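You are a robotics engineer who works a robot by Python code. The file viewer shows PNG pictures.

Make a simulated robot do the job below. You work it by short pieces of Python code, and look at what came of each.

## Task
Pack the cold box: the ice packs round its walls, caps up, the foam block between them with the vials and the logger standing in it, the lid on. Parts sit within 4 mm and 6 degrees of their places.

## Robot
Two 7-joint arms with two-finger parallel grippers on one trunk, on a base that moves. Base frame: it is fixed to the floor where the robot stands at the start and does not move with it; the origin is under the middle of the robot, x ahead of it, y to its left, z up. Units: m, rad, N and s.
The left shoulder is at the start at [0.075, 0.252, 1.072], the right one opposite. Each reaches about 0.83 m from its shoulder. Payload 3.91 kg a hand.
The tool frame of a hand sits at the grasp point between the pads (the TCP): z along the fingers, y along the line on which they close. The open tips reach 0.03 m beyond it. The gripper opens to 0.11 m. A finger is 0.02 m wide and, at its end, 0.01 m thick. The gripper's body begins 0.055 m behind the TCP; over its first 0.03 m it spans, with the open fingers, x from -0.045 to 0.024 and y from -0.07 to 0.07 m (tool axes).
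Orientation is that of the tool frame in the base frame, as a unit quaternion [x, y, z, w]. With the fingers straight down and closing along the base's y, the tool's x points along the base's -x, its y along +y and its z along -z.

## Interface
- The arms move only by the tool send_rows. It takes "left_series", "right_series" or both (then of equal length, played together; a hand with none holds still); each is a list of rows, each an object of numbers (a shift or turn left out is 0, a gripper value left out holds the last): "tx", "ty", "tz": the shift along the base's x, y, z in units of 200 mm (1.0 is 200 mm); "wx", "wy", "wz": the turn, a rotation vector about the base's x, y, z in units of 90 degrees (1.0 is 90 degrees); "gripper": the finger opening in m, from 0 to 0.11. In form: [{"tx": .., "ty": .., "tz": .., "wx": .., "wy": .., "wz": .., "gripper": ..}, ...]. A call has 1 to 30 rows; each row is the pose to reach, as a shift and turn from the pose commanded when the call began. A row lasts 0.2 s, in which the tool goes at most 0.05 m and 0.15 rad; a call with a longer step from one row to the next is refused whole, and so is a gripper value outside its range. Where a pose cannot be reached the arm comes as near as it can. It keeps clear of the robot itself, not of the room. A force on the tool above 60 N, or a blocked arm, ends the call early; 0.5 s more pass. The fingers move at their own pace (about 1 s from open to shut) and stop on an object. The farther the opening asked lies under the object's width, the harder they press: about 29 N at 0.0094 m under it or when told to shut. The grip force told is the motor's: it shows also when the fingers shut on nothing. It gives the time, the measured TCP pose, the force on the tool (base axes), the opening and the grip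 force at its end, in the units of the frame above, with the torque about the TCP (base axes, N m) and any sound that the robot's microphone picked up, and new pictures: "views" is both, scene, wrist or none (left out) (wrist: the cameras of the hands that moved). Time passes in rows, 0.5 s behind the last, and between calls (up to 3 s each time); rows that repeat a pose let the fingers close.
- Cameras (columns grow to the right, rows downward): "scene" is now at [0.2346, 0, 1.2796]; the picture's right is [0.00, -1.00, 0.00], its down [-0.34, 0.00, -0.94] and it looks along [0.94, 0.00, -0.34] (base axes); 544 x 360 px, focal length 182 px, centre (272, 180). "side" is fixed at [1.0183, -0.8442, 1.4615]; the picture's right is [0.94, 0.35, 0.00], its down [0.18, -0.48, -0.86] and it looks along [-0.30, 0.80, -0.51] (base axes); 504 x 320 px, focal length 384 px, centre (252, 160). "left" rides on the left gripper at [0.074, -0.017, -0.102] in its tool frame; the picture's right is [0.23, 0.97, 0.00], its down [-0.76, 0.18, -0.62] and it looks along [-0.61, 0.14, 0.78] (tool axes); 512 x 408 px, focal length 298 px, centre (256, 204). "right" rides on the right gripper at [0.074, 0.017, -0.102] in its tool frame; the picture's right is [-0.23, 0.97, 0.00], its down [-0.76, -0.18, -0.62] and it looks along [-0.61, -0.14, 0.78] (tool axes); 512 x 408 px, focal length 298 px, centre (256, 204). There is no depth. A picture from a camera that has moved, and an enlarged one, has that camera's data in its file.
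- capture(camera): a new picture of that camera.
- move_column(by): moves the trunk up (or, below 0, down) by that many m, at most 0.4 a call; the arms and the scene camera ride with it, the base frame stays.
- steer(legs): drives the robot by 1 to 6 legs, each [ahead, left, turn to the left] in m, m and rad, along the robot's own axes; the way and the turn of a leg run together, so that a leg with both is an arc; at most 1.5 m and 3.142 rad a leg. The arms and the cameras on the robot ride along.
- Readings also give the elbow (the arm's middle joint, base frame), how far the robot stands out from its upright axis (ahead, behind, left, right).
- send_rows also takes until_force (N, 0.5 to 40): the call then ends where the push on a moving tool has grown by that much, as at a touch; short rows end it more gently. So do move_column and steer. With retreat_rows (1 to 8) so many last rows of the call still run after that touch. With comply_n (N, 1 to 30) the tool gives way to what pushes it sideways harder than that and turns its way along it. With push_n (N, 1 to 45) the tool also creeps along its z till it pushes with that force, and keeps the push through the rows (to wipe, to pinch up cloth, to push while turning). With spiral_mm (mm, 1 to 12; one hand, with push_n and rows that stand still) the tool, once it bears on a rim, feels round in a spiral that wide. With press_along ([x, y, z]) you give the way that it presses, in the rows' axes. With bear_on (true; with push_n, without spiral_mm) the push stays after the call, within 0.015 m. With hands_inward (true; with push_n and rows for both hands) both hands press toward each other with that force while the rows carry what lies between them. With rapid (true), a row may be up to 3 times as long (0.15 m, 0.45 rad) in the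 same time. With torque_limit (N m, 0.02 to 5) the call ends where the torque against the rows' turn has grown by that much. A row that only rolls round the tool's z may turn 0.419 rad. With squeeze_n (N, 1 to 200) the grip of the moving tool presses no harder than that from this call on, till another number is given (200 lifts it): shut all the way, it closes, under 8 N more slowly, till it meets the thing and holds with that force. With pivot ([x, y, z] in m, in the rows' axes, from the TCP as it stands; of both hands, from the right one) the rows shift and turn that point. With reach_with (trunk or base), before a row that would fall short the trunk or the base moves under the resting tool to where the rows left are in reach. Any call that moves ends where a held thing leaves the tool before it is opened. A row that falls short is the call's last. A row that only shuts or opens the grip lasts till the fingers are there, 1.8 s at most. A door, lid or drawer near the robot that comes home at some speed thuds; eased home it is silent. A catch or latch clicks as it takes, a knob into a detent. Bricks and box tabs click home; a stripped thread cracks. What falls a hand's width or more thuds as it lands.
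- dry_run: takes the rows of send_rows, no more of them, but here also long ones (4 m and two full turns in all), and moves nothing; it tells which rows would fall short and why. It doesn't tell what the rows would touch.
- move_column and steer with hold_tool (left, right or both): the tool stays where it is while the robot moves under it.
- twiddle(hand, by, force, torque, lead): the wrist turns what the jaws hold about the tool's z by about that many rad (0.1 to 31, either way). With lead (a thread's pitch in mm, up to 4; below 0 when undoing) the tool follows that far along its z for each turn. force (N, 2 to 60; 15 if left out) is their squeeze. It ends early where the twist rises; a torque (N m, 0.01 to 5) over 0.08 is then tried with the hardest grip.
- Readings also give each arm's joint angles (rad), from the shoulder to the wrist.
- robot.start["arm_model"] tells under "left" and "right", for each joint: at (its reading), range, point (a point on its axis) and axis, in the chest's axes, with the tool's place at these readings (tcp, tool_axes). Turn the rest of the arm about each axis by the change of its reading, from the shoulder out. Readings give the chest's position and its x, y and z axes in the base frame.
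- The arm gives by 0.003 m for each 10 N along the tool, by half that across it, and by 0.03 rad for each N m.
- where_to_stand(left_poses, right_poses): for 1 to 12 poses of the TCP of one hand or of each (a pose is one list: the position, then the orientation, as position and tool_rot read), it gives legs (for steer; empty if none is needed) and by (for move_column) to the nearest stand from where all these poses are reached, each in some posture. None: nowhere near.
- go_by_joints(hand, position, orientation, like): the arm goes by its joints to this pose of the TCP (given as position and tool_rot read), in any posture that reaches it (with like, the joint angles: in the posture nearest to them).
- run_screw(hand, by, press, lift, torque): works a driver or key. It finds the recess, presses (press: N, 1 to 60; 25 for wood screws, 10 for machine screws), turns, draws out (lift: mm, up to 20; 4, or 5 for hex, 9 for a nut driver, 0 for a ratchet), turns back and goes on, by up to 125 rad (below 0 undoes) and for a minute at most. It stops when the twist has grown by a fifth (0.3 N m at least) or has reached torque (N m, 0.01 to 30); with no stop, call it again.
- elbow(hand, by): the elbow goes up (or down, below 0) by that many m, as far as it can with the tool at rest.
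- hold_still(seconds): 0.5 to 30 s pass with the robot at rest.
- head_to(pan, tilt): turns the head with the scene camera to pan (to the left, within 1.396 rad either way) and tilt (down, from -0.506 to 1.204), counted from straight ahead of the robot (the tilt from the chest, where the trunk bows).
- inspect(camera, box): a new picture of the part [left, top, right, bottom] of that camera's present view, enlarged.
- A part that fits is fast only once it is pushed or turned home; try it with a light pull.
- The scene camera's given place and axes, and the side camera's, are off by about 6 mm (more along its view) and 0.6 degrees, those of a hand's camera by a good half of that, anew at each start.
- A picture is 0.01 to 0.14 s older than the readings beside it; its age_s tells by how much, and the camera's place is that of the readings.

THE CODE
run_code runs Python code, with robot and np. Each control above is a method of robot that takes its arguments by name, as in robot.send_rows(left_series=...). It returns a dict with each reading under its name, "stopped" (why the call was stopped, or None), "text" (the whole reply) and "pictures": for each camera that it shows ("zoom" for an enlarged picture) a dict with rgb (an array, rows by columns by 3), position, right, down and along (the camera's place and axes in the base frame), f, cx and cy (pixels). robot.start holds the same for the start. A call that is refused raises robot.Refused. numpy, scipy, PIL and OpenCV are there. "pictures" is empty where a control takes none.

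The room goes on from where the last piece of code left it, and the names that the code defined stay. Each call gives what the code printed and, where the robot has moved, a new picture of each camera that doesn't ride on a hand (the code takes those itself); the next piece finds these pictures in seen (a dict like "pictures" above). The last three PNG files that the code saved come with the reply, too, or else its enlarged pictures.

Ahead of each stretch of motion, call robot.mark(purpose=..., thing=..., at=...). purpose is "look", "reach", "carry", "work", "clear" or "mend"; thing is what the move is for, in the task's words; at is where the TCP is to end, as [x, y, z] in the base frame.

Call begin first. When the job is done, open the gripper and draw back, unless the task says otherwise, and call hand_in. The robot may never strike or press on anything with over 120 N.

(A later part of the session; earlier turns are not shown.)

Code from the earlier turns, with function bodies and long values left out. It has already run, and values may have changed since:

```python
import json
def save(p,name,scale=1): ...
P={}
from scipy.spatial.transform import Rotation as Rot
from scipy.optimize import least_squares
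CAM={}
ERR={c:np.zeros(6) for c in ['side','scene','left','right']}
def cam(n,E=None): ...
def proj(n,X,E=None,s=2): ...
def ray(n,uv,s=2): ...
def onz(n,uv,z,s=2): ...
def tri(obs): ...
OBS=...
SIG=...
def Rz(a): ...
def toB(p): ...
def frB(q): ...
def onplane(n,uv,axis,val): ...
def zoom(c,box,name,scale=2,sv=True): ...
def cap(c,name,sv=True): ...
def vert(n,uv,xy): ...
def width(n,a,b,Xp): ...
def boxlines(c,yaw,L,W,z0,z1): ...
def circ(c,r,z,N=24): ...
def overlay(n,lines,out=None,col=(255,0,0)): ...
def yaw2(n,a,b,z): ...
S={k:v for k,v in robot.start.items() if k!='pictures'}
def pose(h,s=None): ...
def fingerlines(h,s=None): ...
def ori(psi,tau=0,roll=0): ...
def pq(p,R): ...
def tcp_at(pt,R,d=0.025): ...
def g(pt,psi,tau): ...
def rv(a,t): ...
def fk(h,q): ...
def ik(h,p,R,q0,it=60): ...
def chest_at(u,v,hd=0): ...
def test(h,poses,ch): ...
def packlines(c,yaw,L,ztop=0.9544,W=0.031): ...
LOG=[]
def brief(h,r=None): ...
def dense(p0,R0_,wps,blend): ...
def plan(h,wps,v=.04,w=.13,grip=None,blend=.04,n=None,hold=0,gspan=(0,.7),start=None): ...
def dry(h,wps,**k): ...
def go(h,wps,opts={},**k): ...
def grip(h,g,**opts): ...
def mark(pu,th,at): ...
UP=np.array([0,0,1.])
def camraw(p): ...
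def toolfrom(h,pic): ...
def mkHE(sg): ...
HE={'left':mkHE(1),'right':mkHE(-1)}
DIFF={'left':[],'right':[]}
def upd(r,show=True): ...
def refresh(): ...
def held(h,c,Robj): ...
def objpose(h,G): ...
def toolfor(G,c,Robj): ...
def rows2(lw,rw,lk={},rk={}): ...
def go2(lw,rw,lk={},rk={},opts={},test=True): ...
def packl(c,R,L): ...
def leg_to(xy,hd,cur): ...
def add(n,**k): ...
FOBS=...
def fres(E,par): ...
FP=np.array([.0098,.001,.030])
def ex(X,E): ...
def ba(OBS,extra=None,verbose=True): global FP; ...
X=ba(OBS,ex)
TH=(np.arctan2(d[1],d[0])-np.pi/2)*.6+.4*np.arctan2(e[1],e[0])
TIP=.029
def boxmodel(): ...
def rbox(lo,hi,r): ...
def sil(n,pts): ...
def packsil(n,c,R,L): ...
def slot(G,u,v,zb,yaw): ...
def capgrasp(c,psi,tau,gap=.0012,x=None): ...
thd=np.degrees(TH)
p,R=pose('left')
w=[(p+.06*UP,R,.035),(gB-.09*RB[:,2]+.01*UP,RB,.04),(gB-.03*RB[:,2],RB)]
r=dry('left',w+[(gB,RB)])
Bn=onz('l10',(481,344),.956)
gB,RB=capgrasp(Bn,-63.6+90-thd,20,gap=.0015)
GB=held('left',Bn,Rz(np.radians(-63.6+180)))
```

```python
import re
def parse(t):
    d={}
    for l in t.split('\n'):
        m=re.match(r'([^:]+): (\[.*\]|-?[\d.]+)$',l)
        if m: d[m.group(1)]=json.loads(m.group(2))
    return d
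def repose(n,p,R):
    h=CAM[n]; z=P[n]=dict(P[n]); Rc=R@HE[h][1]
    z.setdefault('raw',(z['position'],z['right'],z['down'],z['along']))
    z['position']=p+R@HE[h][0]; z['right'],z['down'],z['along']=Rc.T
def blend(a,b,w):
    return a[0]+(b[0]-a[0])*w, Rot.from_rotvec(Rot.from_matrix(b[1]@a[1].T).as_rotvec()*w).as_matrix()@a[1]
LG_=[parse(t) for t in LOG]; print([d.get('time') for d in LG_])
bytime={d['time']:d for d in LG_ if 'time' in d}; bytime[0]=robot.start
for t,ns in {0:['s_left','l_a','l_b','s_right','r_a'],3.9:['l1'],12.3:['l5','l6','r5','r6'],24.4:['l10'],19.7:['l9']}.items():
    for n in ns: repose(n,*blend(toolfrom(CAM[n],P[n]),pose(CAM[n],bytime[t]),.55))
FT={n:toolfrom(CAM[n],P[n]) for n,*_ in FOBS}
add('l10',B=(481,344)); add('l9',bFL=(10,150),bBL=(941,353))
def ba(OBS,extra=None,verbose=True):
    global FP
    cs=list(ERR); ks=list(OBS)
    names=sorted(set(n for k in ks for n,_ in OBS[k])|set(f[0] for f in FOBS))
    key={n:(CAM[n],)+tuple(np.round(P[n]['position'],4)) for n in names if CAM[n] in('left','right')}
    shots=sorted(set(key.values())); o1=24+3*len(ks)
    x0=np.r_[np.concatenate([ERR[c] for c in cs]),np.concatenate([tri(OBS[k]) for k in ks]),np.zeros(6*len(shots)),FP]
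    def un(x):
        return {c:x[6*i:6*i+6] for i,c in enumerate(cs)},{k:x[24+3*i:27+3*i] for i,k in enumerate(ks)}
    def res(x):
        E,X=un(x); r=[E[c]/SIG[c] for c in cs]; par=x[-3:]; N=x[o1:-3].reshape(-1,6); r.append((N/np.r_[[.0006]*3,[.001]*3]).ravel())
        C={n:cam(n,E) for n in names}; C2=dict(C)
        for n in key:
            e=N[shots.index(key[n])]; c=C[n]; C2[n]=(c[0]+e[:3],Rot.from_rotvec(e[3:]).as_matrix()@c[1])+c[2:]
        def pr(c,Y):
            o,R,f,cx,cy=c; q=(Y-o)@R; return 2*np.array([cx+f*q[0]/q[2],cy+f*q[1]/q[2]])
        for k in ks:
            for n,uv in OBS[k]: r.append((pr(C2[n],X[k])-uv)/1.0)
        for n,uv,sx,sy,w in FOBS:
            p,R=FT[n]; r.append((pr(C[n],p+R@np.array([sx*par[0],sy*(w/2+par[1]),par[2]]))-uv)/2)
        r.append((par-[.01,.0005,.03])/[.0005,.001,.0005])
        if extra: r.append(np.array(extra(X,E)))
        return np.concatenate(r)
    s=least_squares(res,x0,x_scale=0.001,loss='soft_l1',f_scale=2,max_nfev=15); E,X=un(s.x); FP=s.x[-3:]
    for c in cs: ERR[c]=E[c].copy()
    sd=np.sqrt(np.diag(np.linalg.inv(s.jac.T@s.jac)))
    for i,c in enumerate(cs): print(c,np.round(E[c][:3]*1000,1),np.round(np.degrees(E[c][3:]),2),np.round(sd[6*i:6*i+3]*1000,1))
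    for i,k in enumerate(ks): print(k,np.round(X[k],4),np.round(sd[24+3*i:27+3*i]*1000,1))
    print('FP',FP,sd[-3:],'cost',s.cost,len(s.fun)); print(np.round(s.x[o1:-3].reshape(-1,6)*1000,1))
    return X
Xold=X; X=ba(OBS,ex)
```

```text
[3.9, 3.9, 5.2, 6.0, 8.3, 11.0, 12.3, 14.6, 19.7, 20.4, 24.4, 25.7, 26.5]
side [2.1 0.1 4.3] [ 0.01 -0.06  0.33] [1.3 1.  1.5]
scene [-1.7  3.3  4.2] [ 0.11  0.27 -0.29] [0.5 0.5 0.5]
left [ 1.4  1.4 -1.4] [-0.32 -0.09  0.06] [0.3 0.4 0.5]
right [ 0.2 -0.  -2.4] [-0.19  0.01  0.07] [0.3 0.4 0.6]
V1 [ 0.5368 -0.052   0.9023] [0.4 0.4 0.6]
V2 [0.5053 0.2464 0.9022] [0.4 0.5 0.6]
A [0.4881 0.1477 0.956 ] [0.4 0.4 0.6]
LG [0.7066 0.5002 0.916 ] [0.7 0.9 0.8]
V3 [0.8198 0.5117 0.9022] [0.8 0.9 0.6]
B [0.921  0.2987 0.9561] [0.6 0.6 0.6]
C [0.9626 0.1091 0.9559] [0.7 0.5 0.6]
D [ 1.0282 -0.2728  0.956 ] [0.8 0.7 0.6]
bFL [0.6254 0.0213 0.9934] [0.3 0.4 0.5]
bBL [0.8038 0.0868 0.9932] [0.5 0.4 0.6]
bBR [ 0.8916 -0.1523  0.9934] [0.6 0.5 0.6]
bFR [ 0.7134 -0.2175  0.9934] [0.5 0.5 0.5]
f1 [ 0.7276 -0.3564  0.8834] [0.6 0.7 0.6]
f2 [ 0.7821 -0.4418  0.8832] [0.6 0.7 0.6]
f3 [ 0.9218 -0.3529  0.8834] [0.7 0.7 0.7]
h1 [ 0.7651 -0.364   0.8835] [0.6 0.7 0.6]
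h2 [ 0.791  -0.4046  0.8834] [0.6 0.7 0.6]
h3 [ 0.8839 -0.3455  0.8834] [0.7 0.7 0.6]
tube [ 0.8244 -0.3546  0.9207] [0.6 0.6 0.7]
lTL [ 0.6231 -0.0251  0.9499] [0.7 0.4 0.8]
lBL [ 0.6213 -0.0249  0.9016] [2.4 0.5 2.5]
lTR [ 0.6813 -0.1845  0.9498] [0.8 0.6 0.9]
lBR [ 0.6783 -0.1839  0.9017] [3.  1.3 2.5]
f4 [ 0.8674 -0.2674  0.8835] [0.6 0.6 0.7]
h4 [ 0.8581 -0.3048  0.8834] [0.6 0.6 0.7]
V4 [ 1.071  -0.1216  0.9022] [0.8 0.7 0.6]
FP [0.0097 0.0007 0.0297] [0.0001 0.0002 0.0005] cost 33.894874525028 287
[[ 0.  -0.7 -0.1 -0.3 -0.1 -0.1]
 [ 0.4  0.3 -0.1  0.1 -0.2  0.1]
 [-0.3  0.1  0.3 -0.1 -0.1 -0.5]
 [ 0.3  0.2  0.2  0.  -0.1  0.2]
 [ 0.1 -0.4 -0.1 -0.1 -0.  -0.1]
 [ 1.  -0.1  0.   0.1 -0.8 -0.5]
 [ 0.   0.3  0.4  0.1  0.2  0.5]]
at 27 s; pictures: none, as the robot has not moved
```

```python
BC=np.mean([X[k] for k in ['bFL','bBL','bBR','bFR']],0)
d=(X['bFL']-X['bFR']+X['bBL']-X['bBR'])/2; e=(X['bBL']-X['bFL']+X['bBR']-X['bFR'])/2
TH=(np.arctan2(d[1],d[0])-np.pi/2)*.6+.4*np.arctan2(e[1],e[0]); thd=np.degrees(TH); print(BC,thd)
TIP=.0297; ZF=.8755
EST={}
for h in('left','right'):
    EST[h]=blend(pose(h),pose(h,bytime[26.5]),.65)+(.0005**2,)
    S[h+'_position']=EST[h][0]; S[h+'_tool_rot']=Rot.from_matrix(EST[h][1]).as_quat()
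INN=[]
def upd(r,show=False,inc=None,reset=()):
    for k,v in r.items():
        if k!='pictures': S[k]=v
    LOG.append(r['text'])
    for h in('left','right'):
        c=toolfrom(h,robot.capture(camera=h)['pictures'][h]); rd=pose(h,r); m=blend(c,rd,.6); mv=.00055**2
        p,R,var=EST[h]; row=(inc or {}).get(h)
        if row is not None:
            t=np.array([row.get(k,0) for k in('tx','ty','tz')])*.2; w=np.array([row.get(k,0) for k in('wx','wy','wz')])*np.pi/2
            p=p+t; R=Rot.from_rotvec(w).as_matrix()@R; moved=np.linalg.norm(t)+.1*np.linalg.norm(w)
            if moved>0: var+=min(.0005,.0002+moved*.003)**2
            if r['stopped']: var=1
        else: moved=0
        if h in reset or np.linalg.norm(m[0]-p)>.0035: var=1
        if moved>0 or var==1:
            if var<1: INN.append(np.r_[rd[0]-p,c[0]-p]*1000); print('    innov',h,np.round(INN[-1],1))
            k=var/(var+mv); p,R=blend((p,R),m,k); var=(1-k)*var
        EST[h]=(p,R,var); S[h+'_position']=p; S[h+'_tool_rot']=Rot.from_matrix(R).as_quat()
    if show: print(r['text'])
    return r
def send(h,rows,**opts):
    r=upd(robot.send_rows(**{h+'_series':rows},**opts),inc={h:rows[-1]}); brief(h); return r
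def brief(h,r=None):
    p,R=pose(h)
    print(h,'t',S['time'],'B',toB(p),'F',S[h+'_force'],'T',S[h+'_wrist_torque'],'open',S[h+'_opening'],S[h+'_finger_force'],'q',S[h+'_joint angles'])
    known=('time','left_','right_','trunk','robot x','stands','chest','head','left joints','right joints')
    for l in S['text'].split('\n'):
        if not l.startswith(known) or l.startswith(h+'_mean'): print('   ',l)
def perr(h,w):
    p,R=pose(h); print('    err mm',np.round(Rz(-TH)@(p-w[0])*1000,1),'deg',np.round(np.degrees(Rot.from_matrix(R@w[1].T).as_rotvec()),2))
def go(h,wps,opts={},test=True,**k):
    rows=plan(h,wps,**k); assert len(rows)<=30,len(rows)
    if test:
        t=robot.dry_run(**{h+'_series':rows})['text']
        if not t.startswith('every row'): print(t); raise Exception('dry run')
    r=send(h,rows,**opts); perr(h,wps[-1]); return r
def go2(lw,rw,lk={},rk={},opts={},test=True):
    a,b=rows2(lw,rw,lk,rk); assert len(a)<=30,len(a)
    if test:
        t=robot.dry_run(left_series=a,right_series=b)['text']
        if not t.startswith('every row'): print(t); raise Exception('dry run')
    r=upd(robot.send_rows(left_series=a,right_series=b,**opts),inc={'left':a[-1],'right':b[-1]})
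    for h,w in (('left',lw),('right',rw)): brief(h); perr(h,w[-1])
    return r
def grip(h,g,**opts): return send(h,[{'gripper':g}],**opts)
def zoom(c,box,name,scale=2,sv=True):
    P[name]=robot.inspect(camera=c,box=[int(b) for b in box])['pictures']['zoom']; CAM[name]=c
    if c in EST: repose(name,*pose(c))
    if sv: save(P[name],name+'.png',scale)
def cap(c,name,sv=True):
    P[name]=robot.capture(camera=c)['pictures'][c]; CAM[name]=c
    if c in EST: repose(name,*pose(c))
    if sv: save(P[name],name+'.png',2)
GB=held('left',X['B'],Rz(np.radians(-63.6+180))); print(GB[0]); GB[0][1]=0
p,R=pose('left')
mark('carry','ice pack',slot(GB,.070,0,ZF,90)[0])
top=slot(GB,.255,.275,1.015,92)
go('left',[top+(.06,),slot(GB,.064,0,1.018,90)+(.02,),slot(GB,.064,0,1.0,90)],v=.028)
zoom('left',[70,20,470,339],'l12',sv=False); overlay('l12',packsil('l12',*objpose('left',GB),.165)+boxmodel())
zoom('scene',[225,70,415,196],'c12',sv=False); overlay('c12',packsil('c12',*objpose('left',GB),.165)+boxmodel())
```

```text
[ 0.7586 -0.0654  0.9933] 20.171681305355754
[0.0007 0.0004 0.0218]
    innov left [-1.6  0.1  1.6 -0.8 -0.2  1.1]
left t 31.0 B [0.0565 0.0003 1.1276] F [-0.1, 0.7, -4.2] T [-0.04, 0.01, -0.01] open 0.0235 29.2 q [2.679, -0.087, -1.599, 1.161, 1.782, -1.614, 1.257]
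    err mm [-0.7  0.3  0.9] deg [-0.1   0.19  0.21]
at 31 s; pictures: scene, side, l12_o.png, c12_o.png
```

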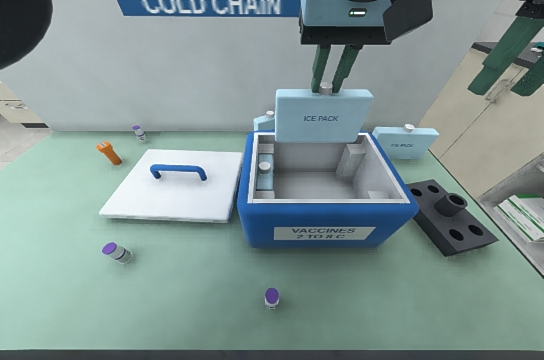

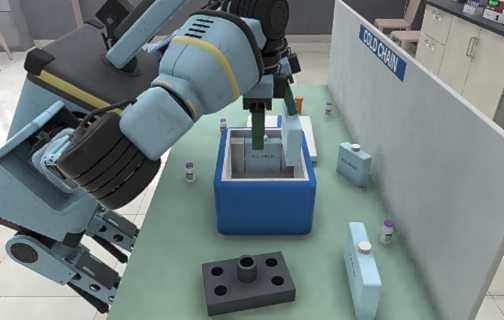

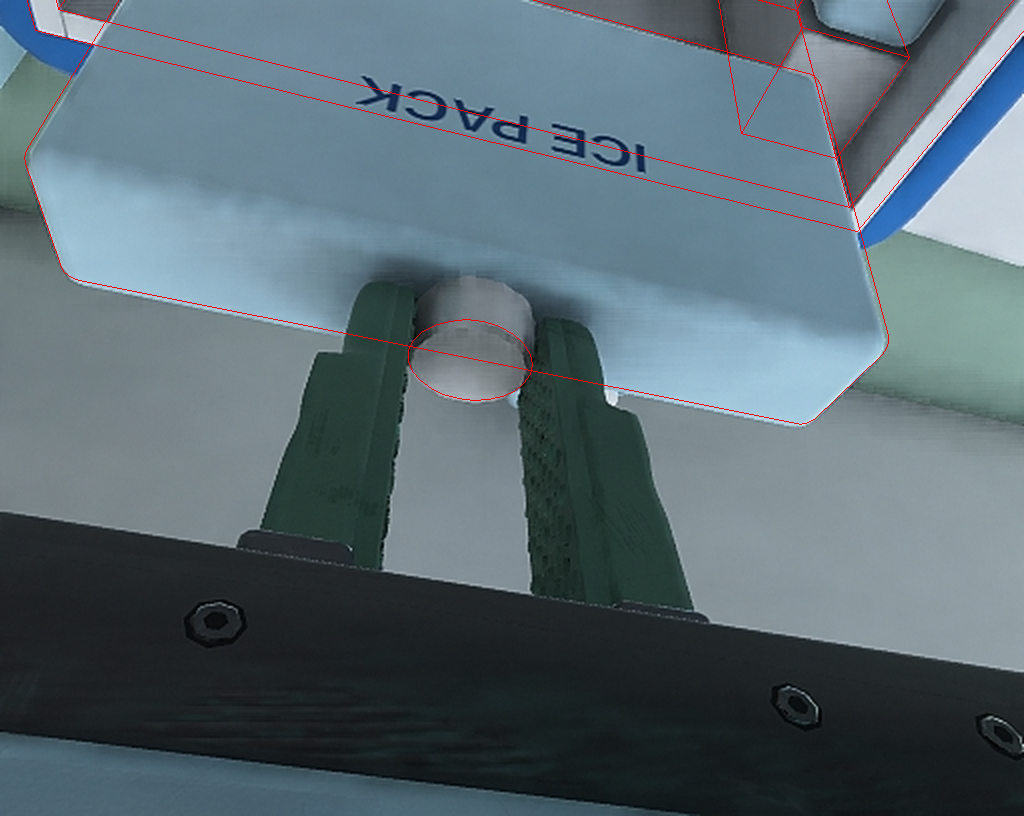

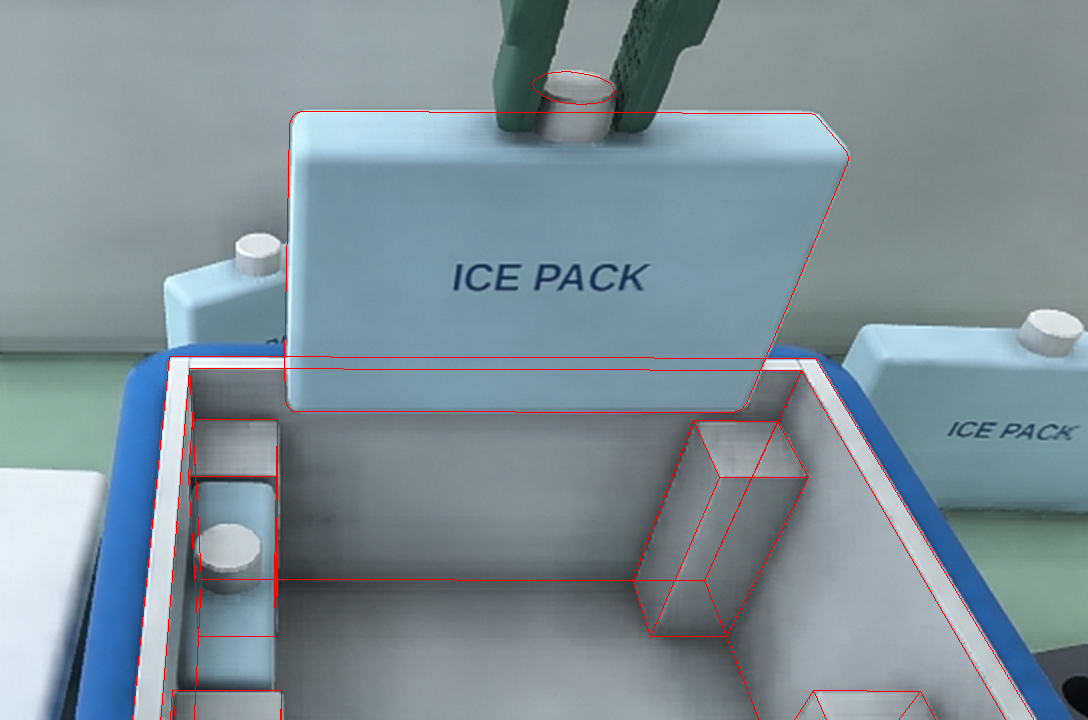

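```python
go('left',[slot(GB,.067,0,.969,90)+(.01,),slot(GB,.0703,0,.92,90)+(.01,),slot(GB,.0703,0,ZF-.0005,90)],v=.012,opts=dict(until_force=9))
zoom('scene',[235,110,425,236],'c13',sv=False); overlay('c13',packsil('c13',*objpose('left',GB),.165))
cap('left','l13'); print(toB(objpose('left',GB)[0]))
```

```text
innov left [-0.8 -0.8 -1.3 -0.5 -0.3 -0.5]
left t 36.5 B [ 0.063  -0.0002  1.0011] F [-0.2, -0.7, -1.9] T [0.01, 0.05, -0.01] open 0.0235 29.4 q [2.513, -0.047, -1.731, 1.368, 1.646, -1.421, 1.408]
    err mm [-0.5 -0.2 -0.6] deg [-0.04 -0.01  0.01]
[ 0.0698 -0.0002  0.9804]
at 36 s; pictures: scene, side, c13_o.png, l13.png
```

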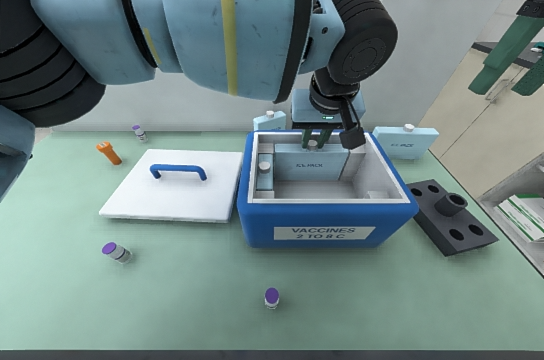

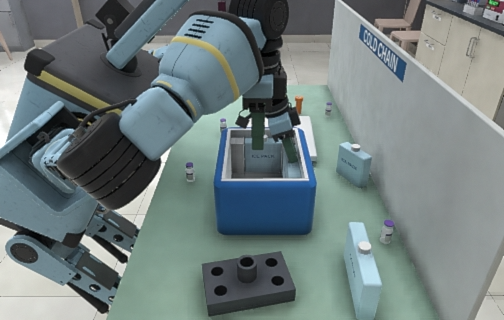

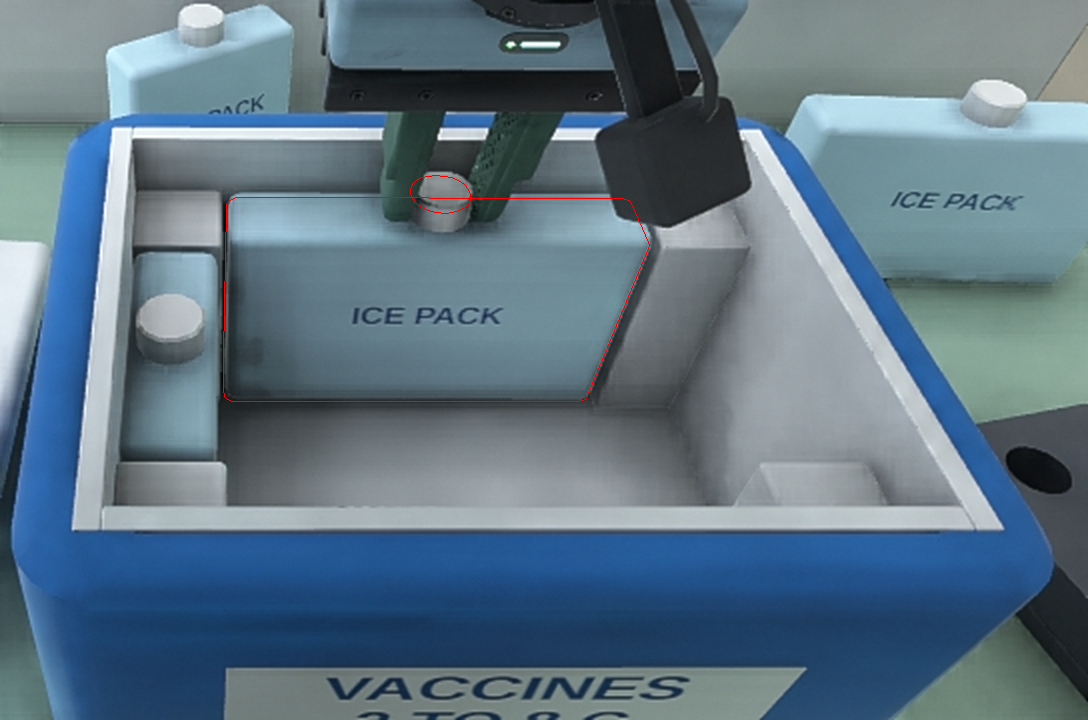

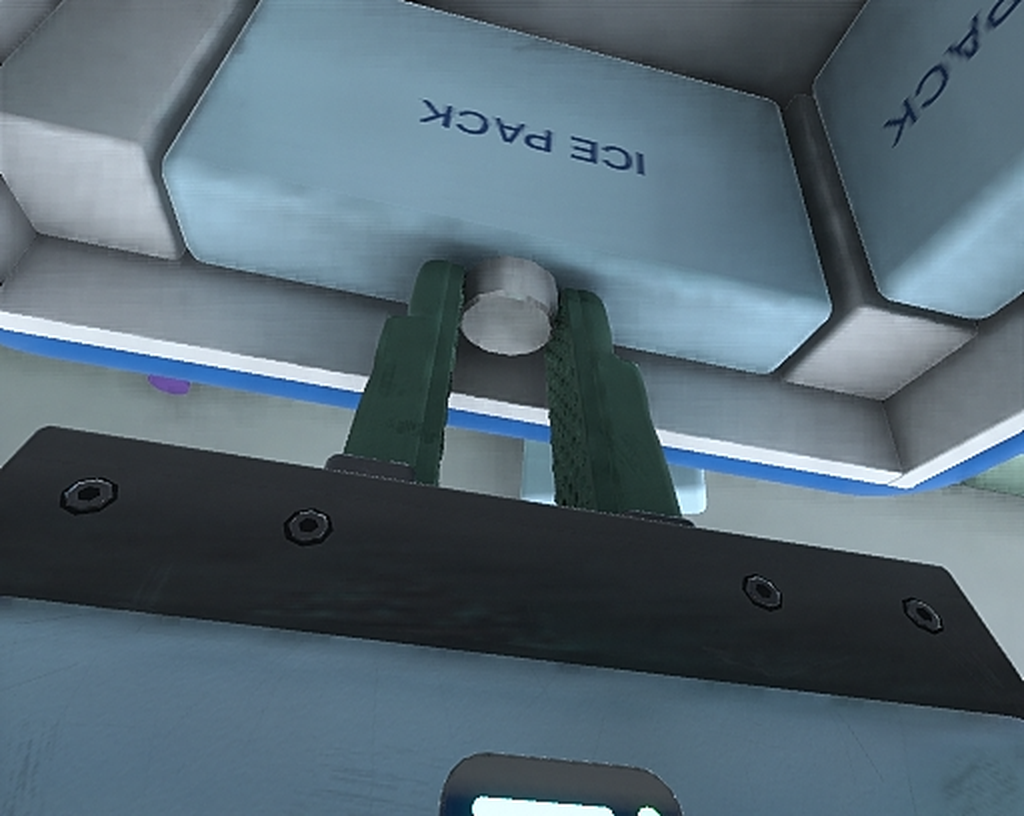

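```python
gD,RD=capgrasp(X['D'],-72.7+90-thd,3)
GDp=(RD.T@(X['D']-gD),RD.T@Rz(np.radians(-72.7+180)))
r=dry('right',[(gD+.08*UP,RD),(gD,RD,.001),(gD+.17*UP,RD),slot(GDp,-.064,0,1.018,90),slot(GDp,-.07,0,ZF,90)])
if r['text'].startswith('every row'):
    p,R=pose('left'); park=(frB([.06,.36,1.07]),ori(0,18))
    mark('clear','ice pack',park[0])
    grip('left',.042)
    mark('reach','ice pack',gD)
    go2([(p-.07*R[:,2],R,.04),park],[(gD+.09*UP,RD),(gD+.03*UP,RD)])
    zoom('right',[50,0,470,335],'r14',sv=False); overlay('r14',packsil('r14',X['D'],Rz(np.radians(-72.7)),.165))
    zoom('scene',[235,110,425,236],'c14')
```

```text
dry right 27 rows: right hand would fall short: row 20, 21, 22, 23, 24, 25, 26, 27 (row 20: the arm would meet the other arm; short by 0.022 m and 0.0 rad; another posture of the arm reaches the last pose; with reach_with the robot looks for a place from which the rows are in reach)
at 36 s; pictures: scene, side
```

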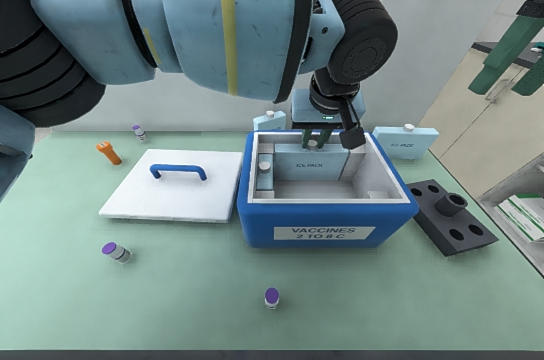

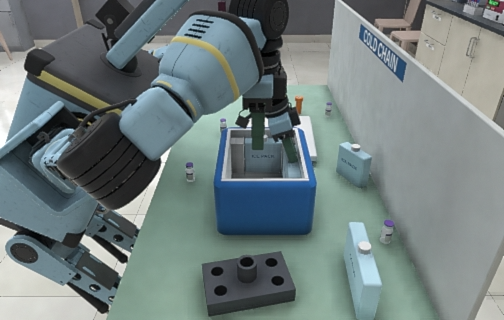

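```python
p,R=pose('left'); park=(frB([.06,.36,1.07]),ori(0,18))
mark('clear','ice pack',park[0])
grip('left',.042)
mark('reach','ice pack',gD)
go2([(p-.07*R[:,2],R,.04),park],[(gD+.09*UP,RD),(gD+.03*UP,RD)])
zoom('right',[50,0,470,335],'r14',sv=False); overlay('r14',packsil('r14',X['D'],Rz(np.radians(-72.7)),.165))
zoom('scene',[235,110,425,236],'c14')
```

```text
left t 37.0 B [ 0.063  -0.0002  1.0011] F [0.6, -0.1, 0.3] T [-0.04, 0.0, -0.01] open 0.0423 0.0 q [2.513, -0.047, -1.73, 1.367, 1.646, -1.421, 1.408]
    left_mean force: [-0.05, -0.29, -0.78]
    innov left [-0.4  1.  -0.5 -1.1  1.8 -0.3]
    innov right [-0.5 -0.7  0.6  0.4 -0.5 -0.1]
left t 40.0 B [0.0599 0.3609 1.0697] F [0.1, 0.5, -0.2] T [0.0, 0.0, 0.03] open 0.0423 0.2 q [2.635, 0.92, -1.691, 1.84, 1.695, -1.571, 0.922]
    err mm [-0.1  0.9 -0.3] deg [-0.1  -0.21  0.02]
right t 40.0 B [ 0.1798 -0.2879  1.0056] F [0.7, 0.1, -0.1] T [0.0, -0.01, 0.03] open 0.0452 0.0 q [2.368, 0.661, -1.646, 0.951, -1.477, 1.698, -2.81]
    err mm [-0.2 -0.3  0.2] deg [-0.03  0.05  0.04]
at 40 s; pictures: scene, side, r14_o.png, c14.png
```

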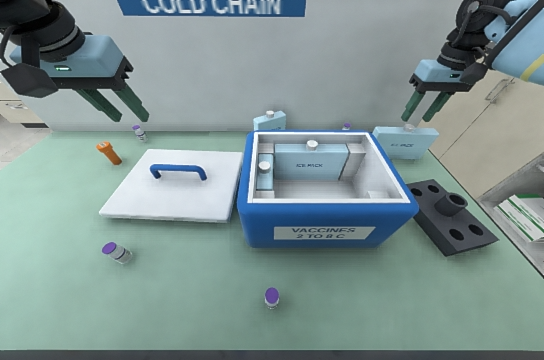

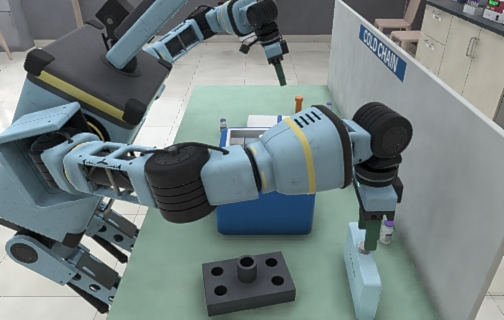

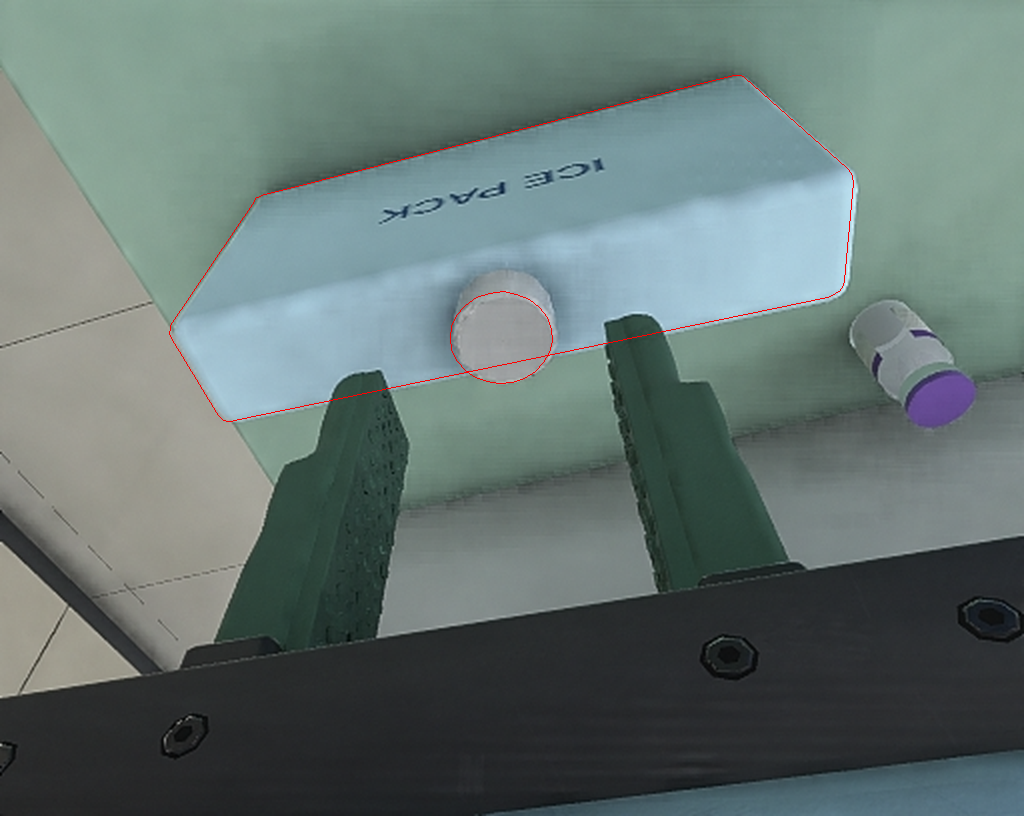

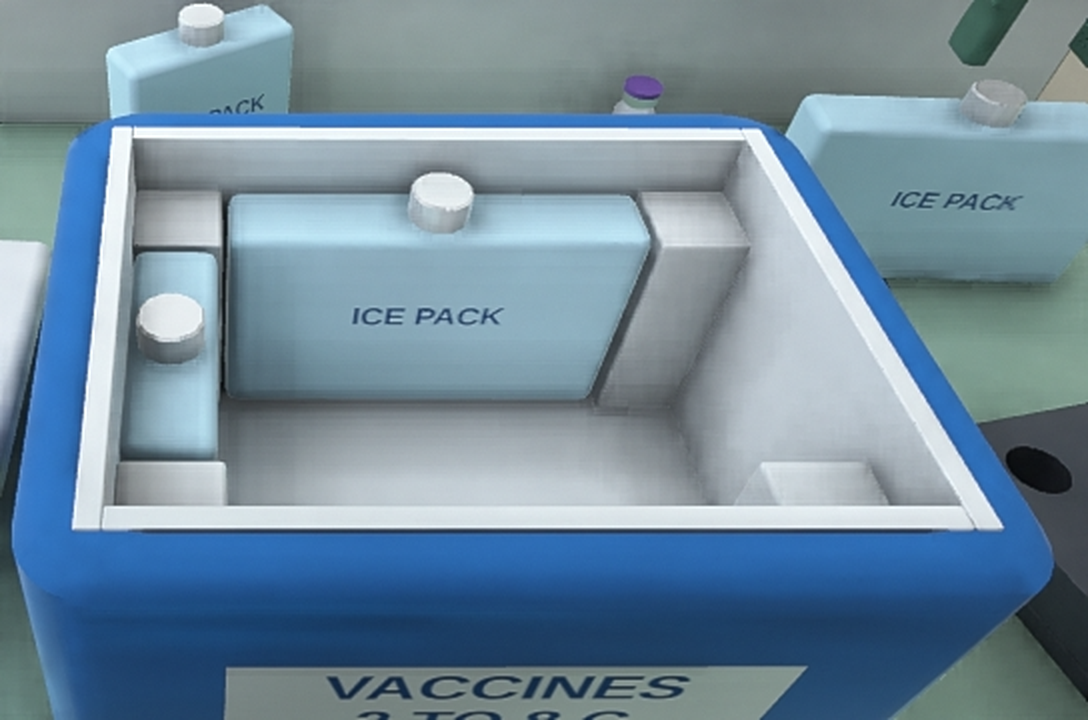

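```python
print('V4 check',onz('r14',(941,401),.9022)-X['V4'])
go('right',[(gD,RD)],v=.012)
grip('right',0.)
assert .021<S['right_opening']<.026
GD=held('right',X['D'],Rz(np.radians(-72.7+180))); print(GD[0]); GD[0][1]=0
mark('carry','ice pack',slot(GD,-.070,0,ZF,90)[0])
go('right',[slot(GD,.165,-.28,1.018,88)+(.05,),slot(GD,-.064,0,1.018,90)+(.02,),slot(GD,-.064,0,1.0,90)],v=.03)
zoom('right',[40,0,480,350],'r15',sv=False); overlay('r15',packsil('r15',*objpose('right',GD),.165)+boxmodel())
zoom('scene',[225,90,445,236],'c15',sv=False); overlay('c15',packsil('c15',*objpose('right',GD),.165)+boxmodel())
```

```text
V4 check [ 0.0005  0.0015 -0.    ]
    innov right [-0.7  0.9  1.   0.   1.2 -1.7]
right t 41.5 B [ 0.18   -0.287   0.9753] F [0.2, 0.0, 0.0] T [-0.02, -0.02, -0.06] open 0.0452 0.1 q [2.32, 0.679, -1.648, 0.988, -1.487, 1.648, -2.791]
    err mm [-0.   0.5 -0. ] deg [-0.07  0.08  0.  ]
right t 42.2 B [ 0.18   -0.287   0.9753] F [0.2, -0.6, 0.5] T [-0.01, -0.04, 0.06] open 0.0235 29.5 q [2.32, 0.679, -1.648, 0.99, -1.487, 1.648, -2.791]
    right_mean force: [-0.03, 0.32, 0.28]
[-0.0006 -0.0005  0.0194]
    innov right [ 0.   0.7 -1.4  0.2 -0.5 -1. ]
right t 46.6 B [-0.0655  0.0001  1.1246] F [1.2, 0.5, -4.0] T [0.03, -0.01, -0.01] open 0.0235 29.0 q [2.693, 0.483, -1.485, 1.834, -1.033, 1.752, -1.726]
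    err mm [ 0.1  0.1 -0.7] deg [-0.07 -0.01  0.04]
at 47 s; pictures: scene, side, r15_o.png, c15_o.png
```

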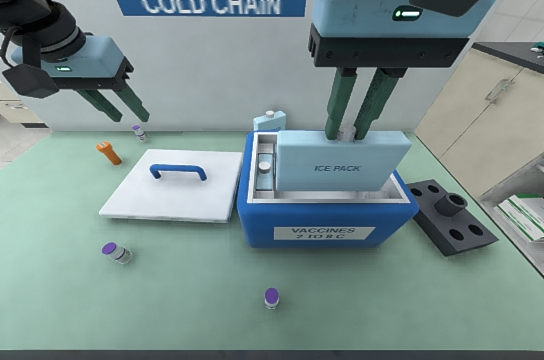

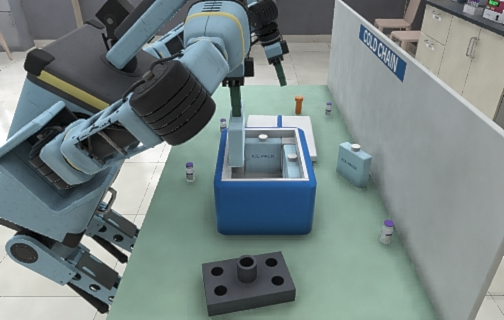

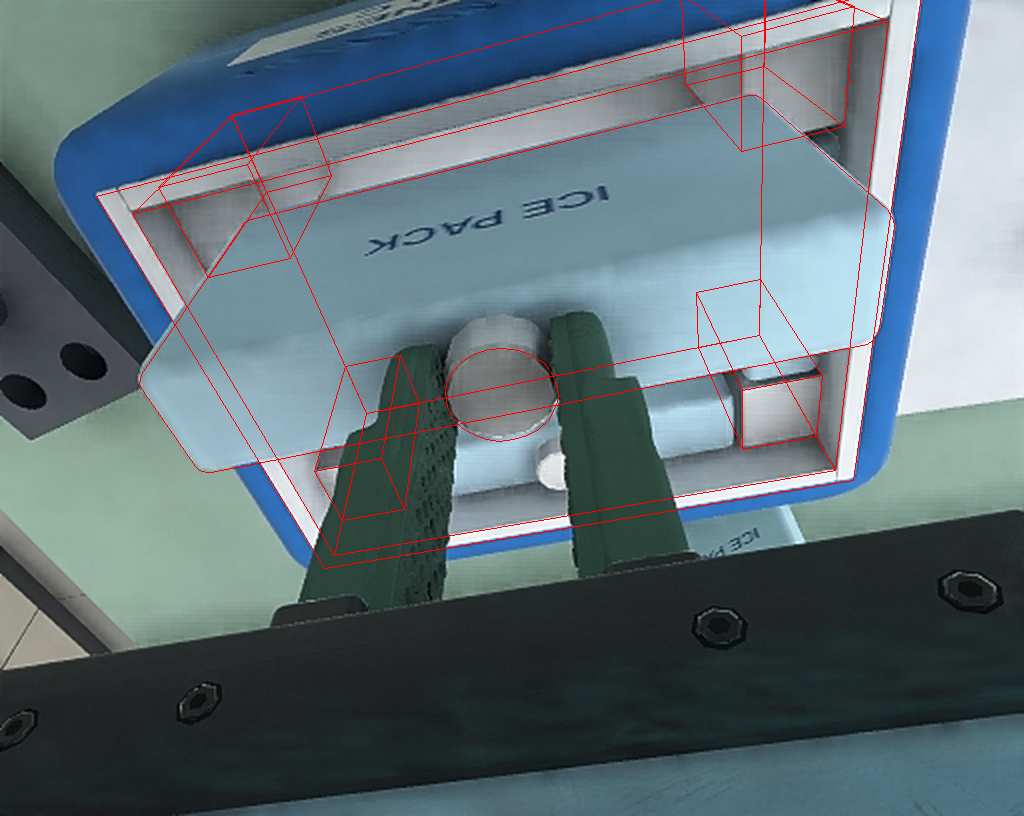

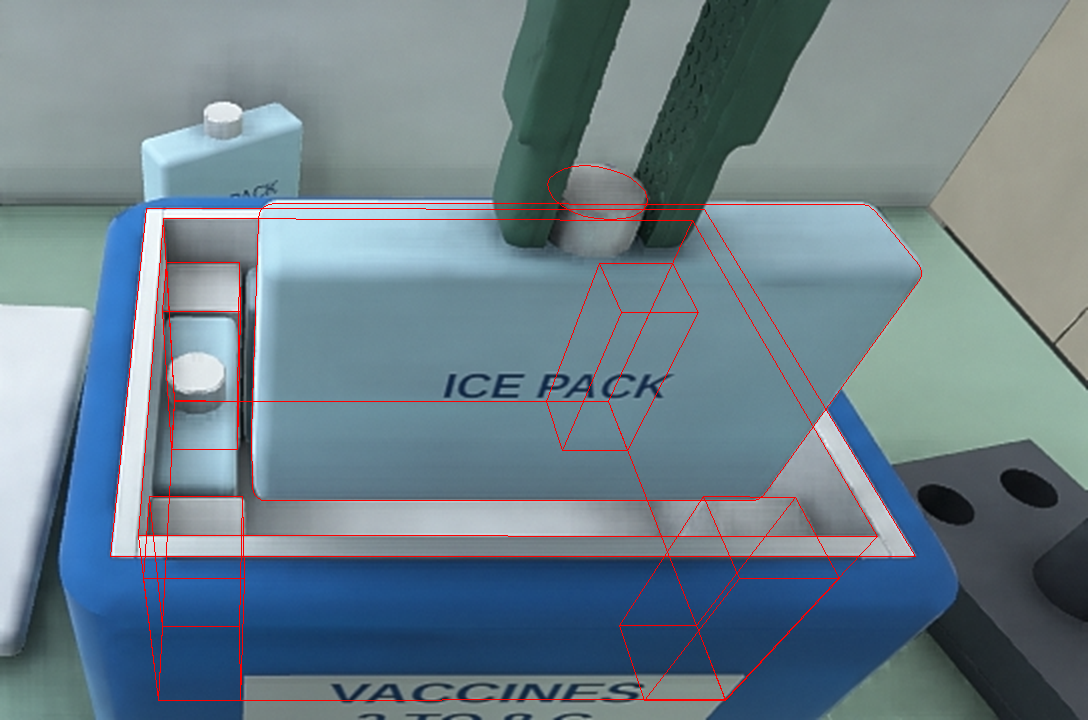

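```python
go('right',[slot(GD,-.067,0,.969,90)+(.01,),slot(GD,-.0703,0,.92,90)+(.01,),slot(GD,-.0703,0,ZF-.001,90)],v=.012,opts=dict(until_force=9))
cap('right','r16'); print(toB(objpose('right',GD)[0]))
gC,RC=capgrasp(X['C'],-40.25+90-thd,22)
GCp=(RC.T@(X['C']-gC),RC.T@Rz(np.radians(-40.25+180)))
p,R=pose('right')
wC=[(p+.08*UP,R,.04),(gC-.11*RC[:,2],RC,.04),(gC-.03*RC[:,2],RC)]
dry('right',wC+[(gC,RC)])
dry('right',wC+[(gC,RC,.001),slot(GCp,.22,.07,1.018,112),slot(GCp,0,-.096,1.018,0),slot(GCp,0,-.102,ZF,0)])
def simarm(h,wps,**k):
    rows=plan(h,wps,**k); p0,R0_=pose(h); q=np.array(S[h+'_joint angles']); cp=np.array(S['chest position']); cr=np.array(S['chest axes']).T
    for i,r in enumerate(rows):
        p=p0+.2*np.array([r['tx'],r['ty'],r['tz']]); R=Rot.from_rotvec(np.pi/2*np.array([r['wx'],r['wy'],r['wz']])).as_matrix()@R0_
        q,e=ik(h,cr.T@(p-cp),cr.T@R,q)
        if i%3==0 or i==len(rows)-1: print(i,toB(p),'elbow',toB(cp+cr@fk(h,q)[2][3]),'cam',toB(p+R@HE[h][0]),np.round(q,2),round(e,4))
simarm('right',wC+[(gC,RC)])
```

```text
innov right [ 0.3  0.2  1.5  0.7 -1.5 -0.1]
right t 52.2 B [-0.0717 -0.0003  1.0003] F [0.2, 0.5, -2.7] T [0.09, 0.06, 0.03] open 0.0235 29.4 q [2.52, 0.531, -1.618, 2.077, -1.246, 1.541, -1.614]
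    err mm [ 0.2 -0.4  0.5] deg [-0.02  0.04  0.06]
[-0.0702 -0.0004  0.981 ]
dry right 14 rows: every row is in reach
dry right 36 rows: every row is in reach
0 [-0.0717 -0.0003  1.0154] elbow [-0.1243 -0.3057  1.195 ] cam [-0.1508  0.0168  1.1133] [ 2.54  0.53 -1.6   2.06 -1.21  1.56 -1.62] 0.0
3 [-0.0177  0.013   1.0799] elbow [-0.1232 -0.2835  1.215 ] cam [-0.1039  0.0205  1.1729] [ 2.59  0.46 -1.54  1.8  -1.2   1.66 -1.87] 0.0
6 [0.0919 0.0401 1.0791] elbow [-0.0997 -0.2395  1.1971] cam [-0.0049  0.0262  1.1603] [ 2.51  0.32 -1.55  1.44 -1.39  1.57 -2.31] 0.0
9 [0.1999 0.0677 1.0706] elbow [-0.0813 -0.168   1.1735] cam [0.0987 0.0323 1.1387] [ 2.43  0.1  -1.55  0.92 -1.48  1.44 -2.8 ] 0.0001
12 [0.2405 0.0872 0.9872] elbow [-0.072  -0.1241  1.1256] cam [0.1392 0.0494 1.0539] [ 2.29 -0.03 -1.59  0.68 -1.52  1.31 -2.94] 0.0
13 [0.2444 0.0893 0.9763] elbow [-0.0718 -0.118   1.1194] cam [0.1431 0.0516 1.043 ] [ 2.27 -0.05 -1.59  0.65 -1.53  1.29 -2.96] 0.0003
at 52 s; pictures: scene, side, r16.png
```

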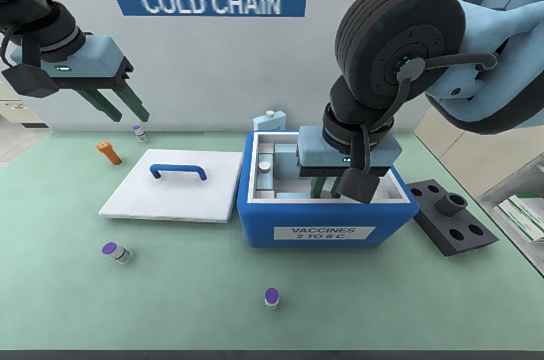

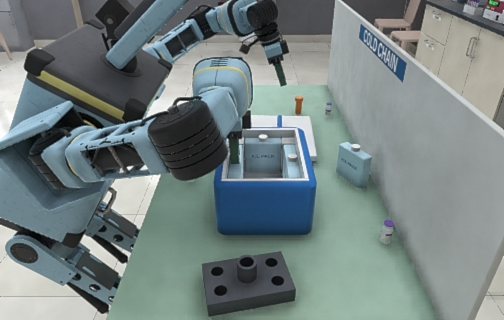

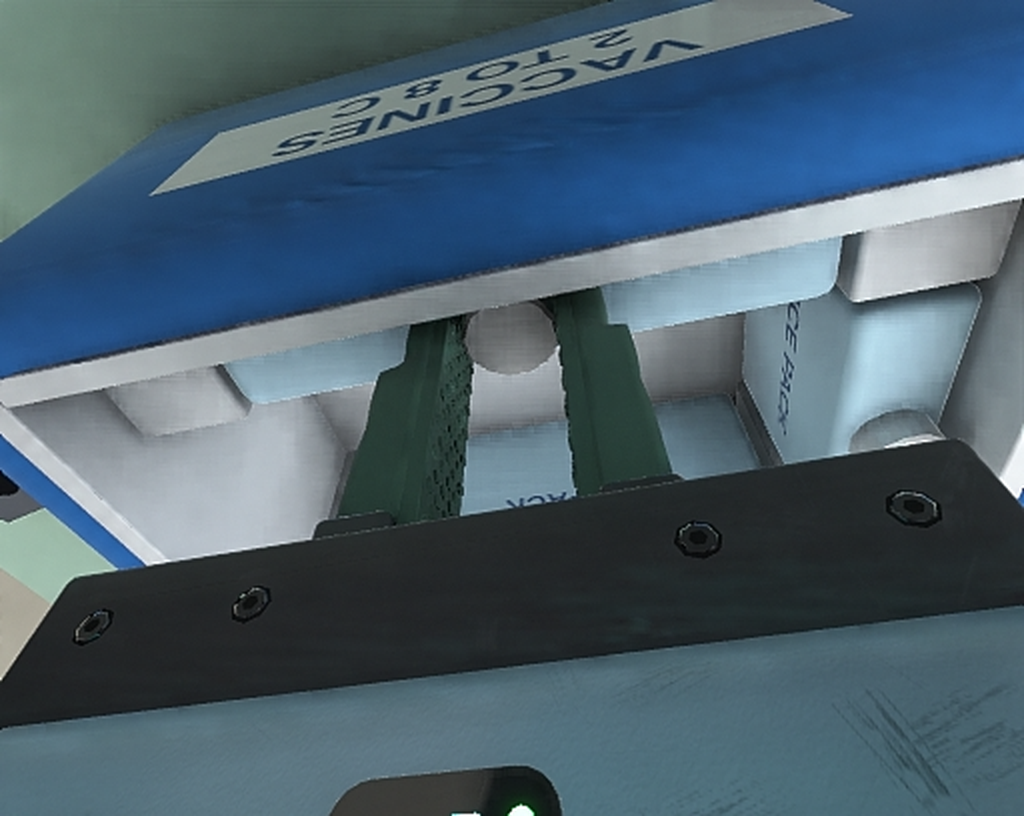

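```python
mark('clear','ice pack',wC[0][0])
grip('right',.042)
mark('reach','ice pack',gC)
go('right',wC)
zoom('right',[90,20,440,299],'r17',sv=False); overlay('r17',packsil('r17',X['C'],Rz(np.radians(-40.25)),.0995))
print(toB(S['right_elbow']))
```

```text
right t 52.7 B [-0.0717 -0.0003  1.0003] F [-1.0, 1.1, -0.1] T [0.02, 0.01, -0.01] open 0.0425 0.1 q [2.52, 0.531, -1.616, 2.077, -1.246, 1.543, -1.614]
    right_mean force: [0.35, 0.06, -1.14]
    innov right [-1.5 -0.1 -1.1 -0.2 -0.8 -0.4]
right t 55.7 B [0.234  0.0838 1.0037] F [0.3, 0.2, 0.6] T [0.0, -0.02, -0.02] open 0.0425 0.1 q [2.314, 0.007, -1.588, 0.749, -1.517, 1.321, -2.909]
    err mm [-0.6 -0.  -0.5] deg [ 0.05 -0.11 -0.02]
[-0.071  -0.1371  1.1369]
at 56 s; pictures: scene, side, r17_o.png
```

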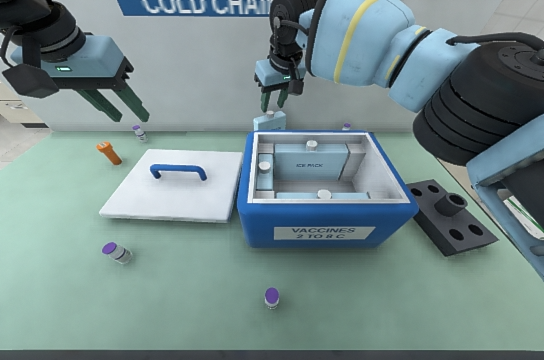

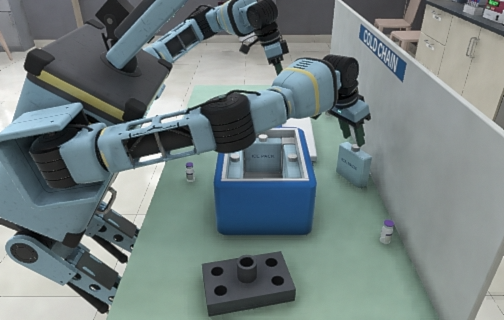

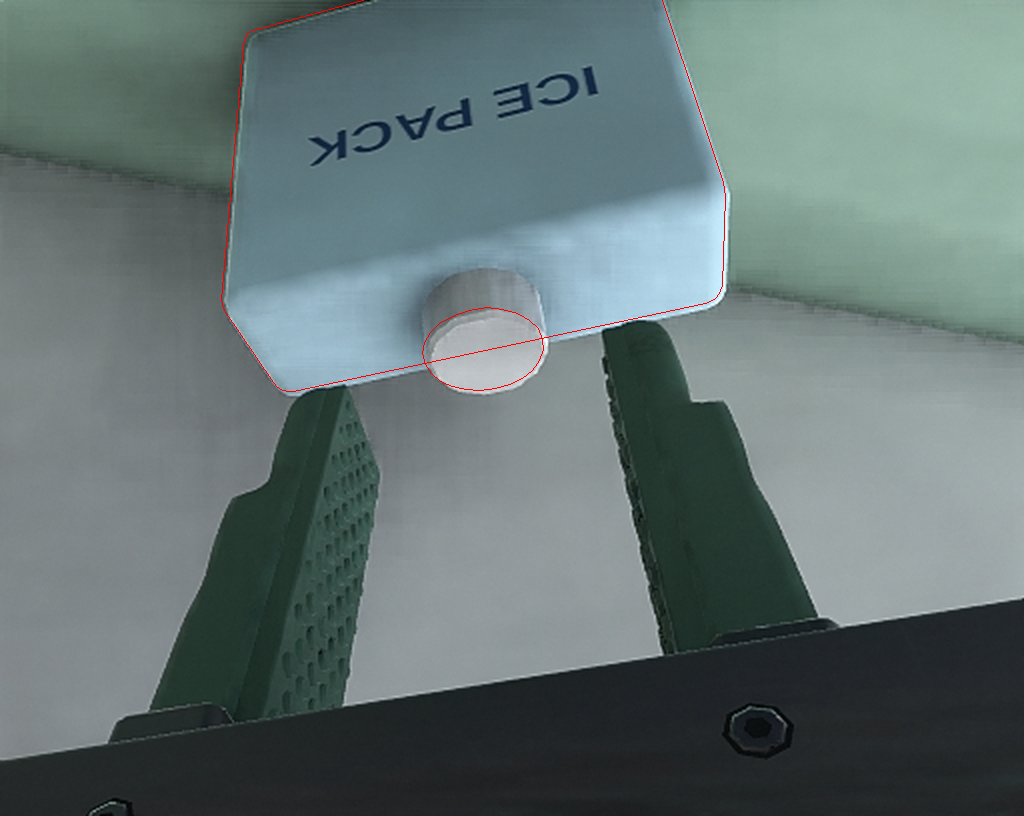

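```python
gC=gC+np.array([.0002,.0005,.0004])
go('right',[(gC,RC)],v=.012)
grip('right',0.)
assert .021<S['right_opening']<.026
GC=held('right',X['C']+[.0002,.0005,.0004],Rz(np.radians(-40.25+180))); print(GC[0]); GC[0][1]=0
mark('carry','ice pack',slot(GC,0,-.1023,ZF,0)[0])
go('right',[slot(GC,.225,.075,1.018,100)+(.05,),slot(GC,0,-.096,1.018,0)+(.02,),slot(GC,0,-.096,1.0,0)],v=.03)
zoom('right',[40,0,480,350],'r18',sv=False); overlay('r18',packsil('r18',*objpose('right',GC),.0995)+boxmodel())
zoom('scene',[235,70,455,216],'c18',sv=False); overlay('c18',packsil('c18',*objpose('right',GC),.0995)+boxmodel())
zoom('side',[195,105,335,194],'s18',sv=False); overlay('s18',packsil('s18',*objpose('right',GC),.0995)+boxmodel())
```

```text
innov right [0.5 0.4 1.7 0.6 1.1 1.5]
right t 57.1 B [0.2451 0.0899 0.9775] F [-0.6, -0.4, -0.1] T [0.0, -0.02, 0.02] open 0.0425 0.1 q [2.269, -0.051, -1.595, 0.639, -1.525, 1.286, -2.964]
    err mm [0.3 0.2 0.8] deg [ 0.04 -0.1   0.01]
right t 57.9 B [0.2451 0.0899 0.9775] F [1.3, -0.2, 2.5] T [0.02, 0.03, 0.0] open 0.0232 29.4 q [2.269, -0.056, -1.592, 0.623, -1.522, 1.292, -2.972]
    right_mean force: [0.28, -0.31, 1.22]
[0.0006 0.     0.0226]
    innov right [-1.4  1.   0.6 -1.4  0.1  0.5]
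right t 62.6 B [-0.0006 -0.0874  1.1274] F [0.4, 0.0, -2.4] T [0.05, 0.01, -0.01] open 0.0232 29.1 q [2.798, 0.452, -1.773, 1.625, -1.14, 1.993, -0.482]
    err mm [-0.6  0.6  0.3] deg [ 0.11  0.04 -0.14]
at 63 s; pictures: scene, side, r18_o.png, c18_o.png, s18_o.png
```

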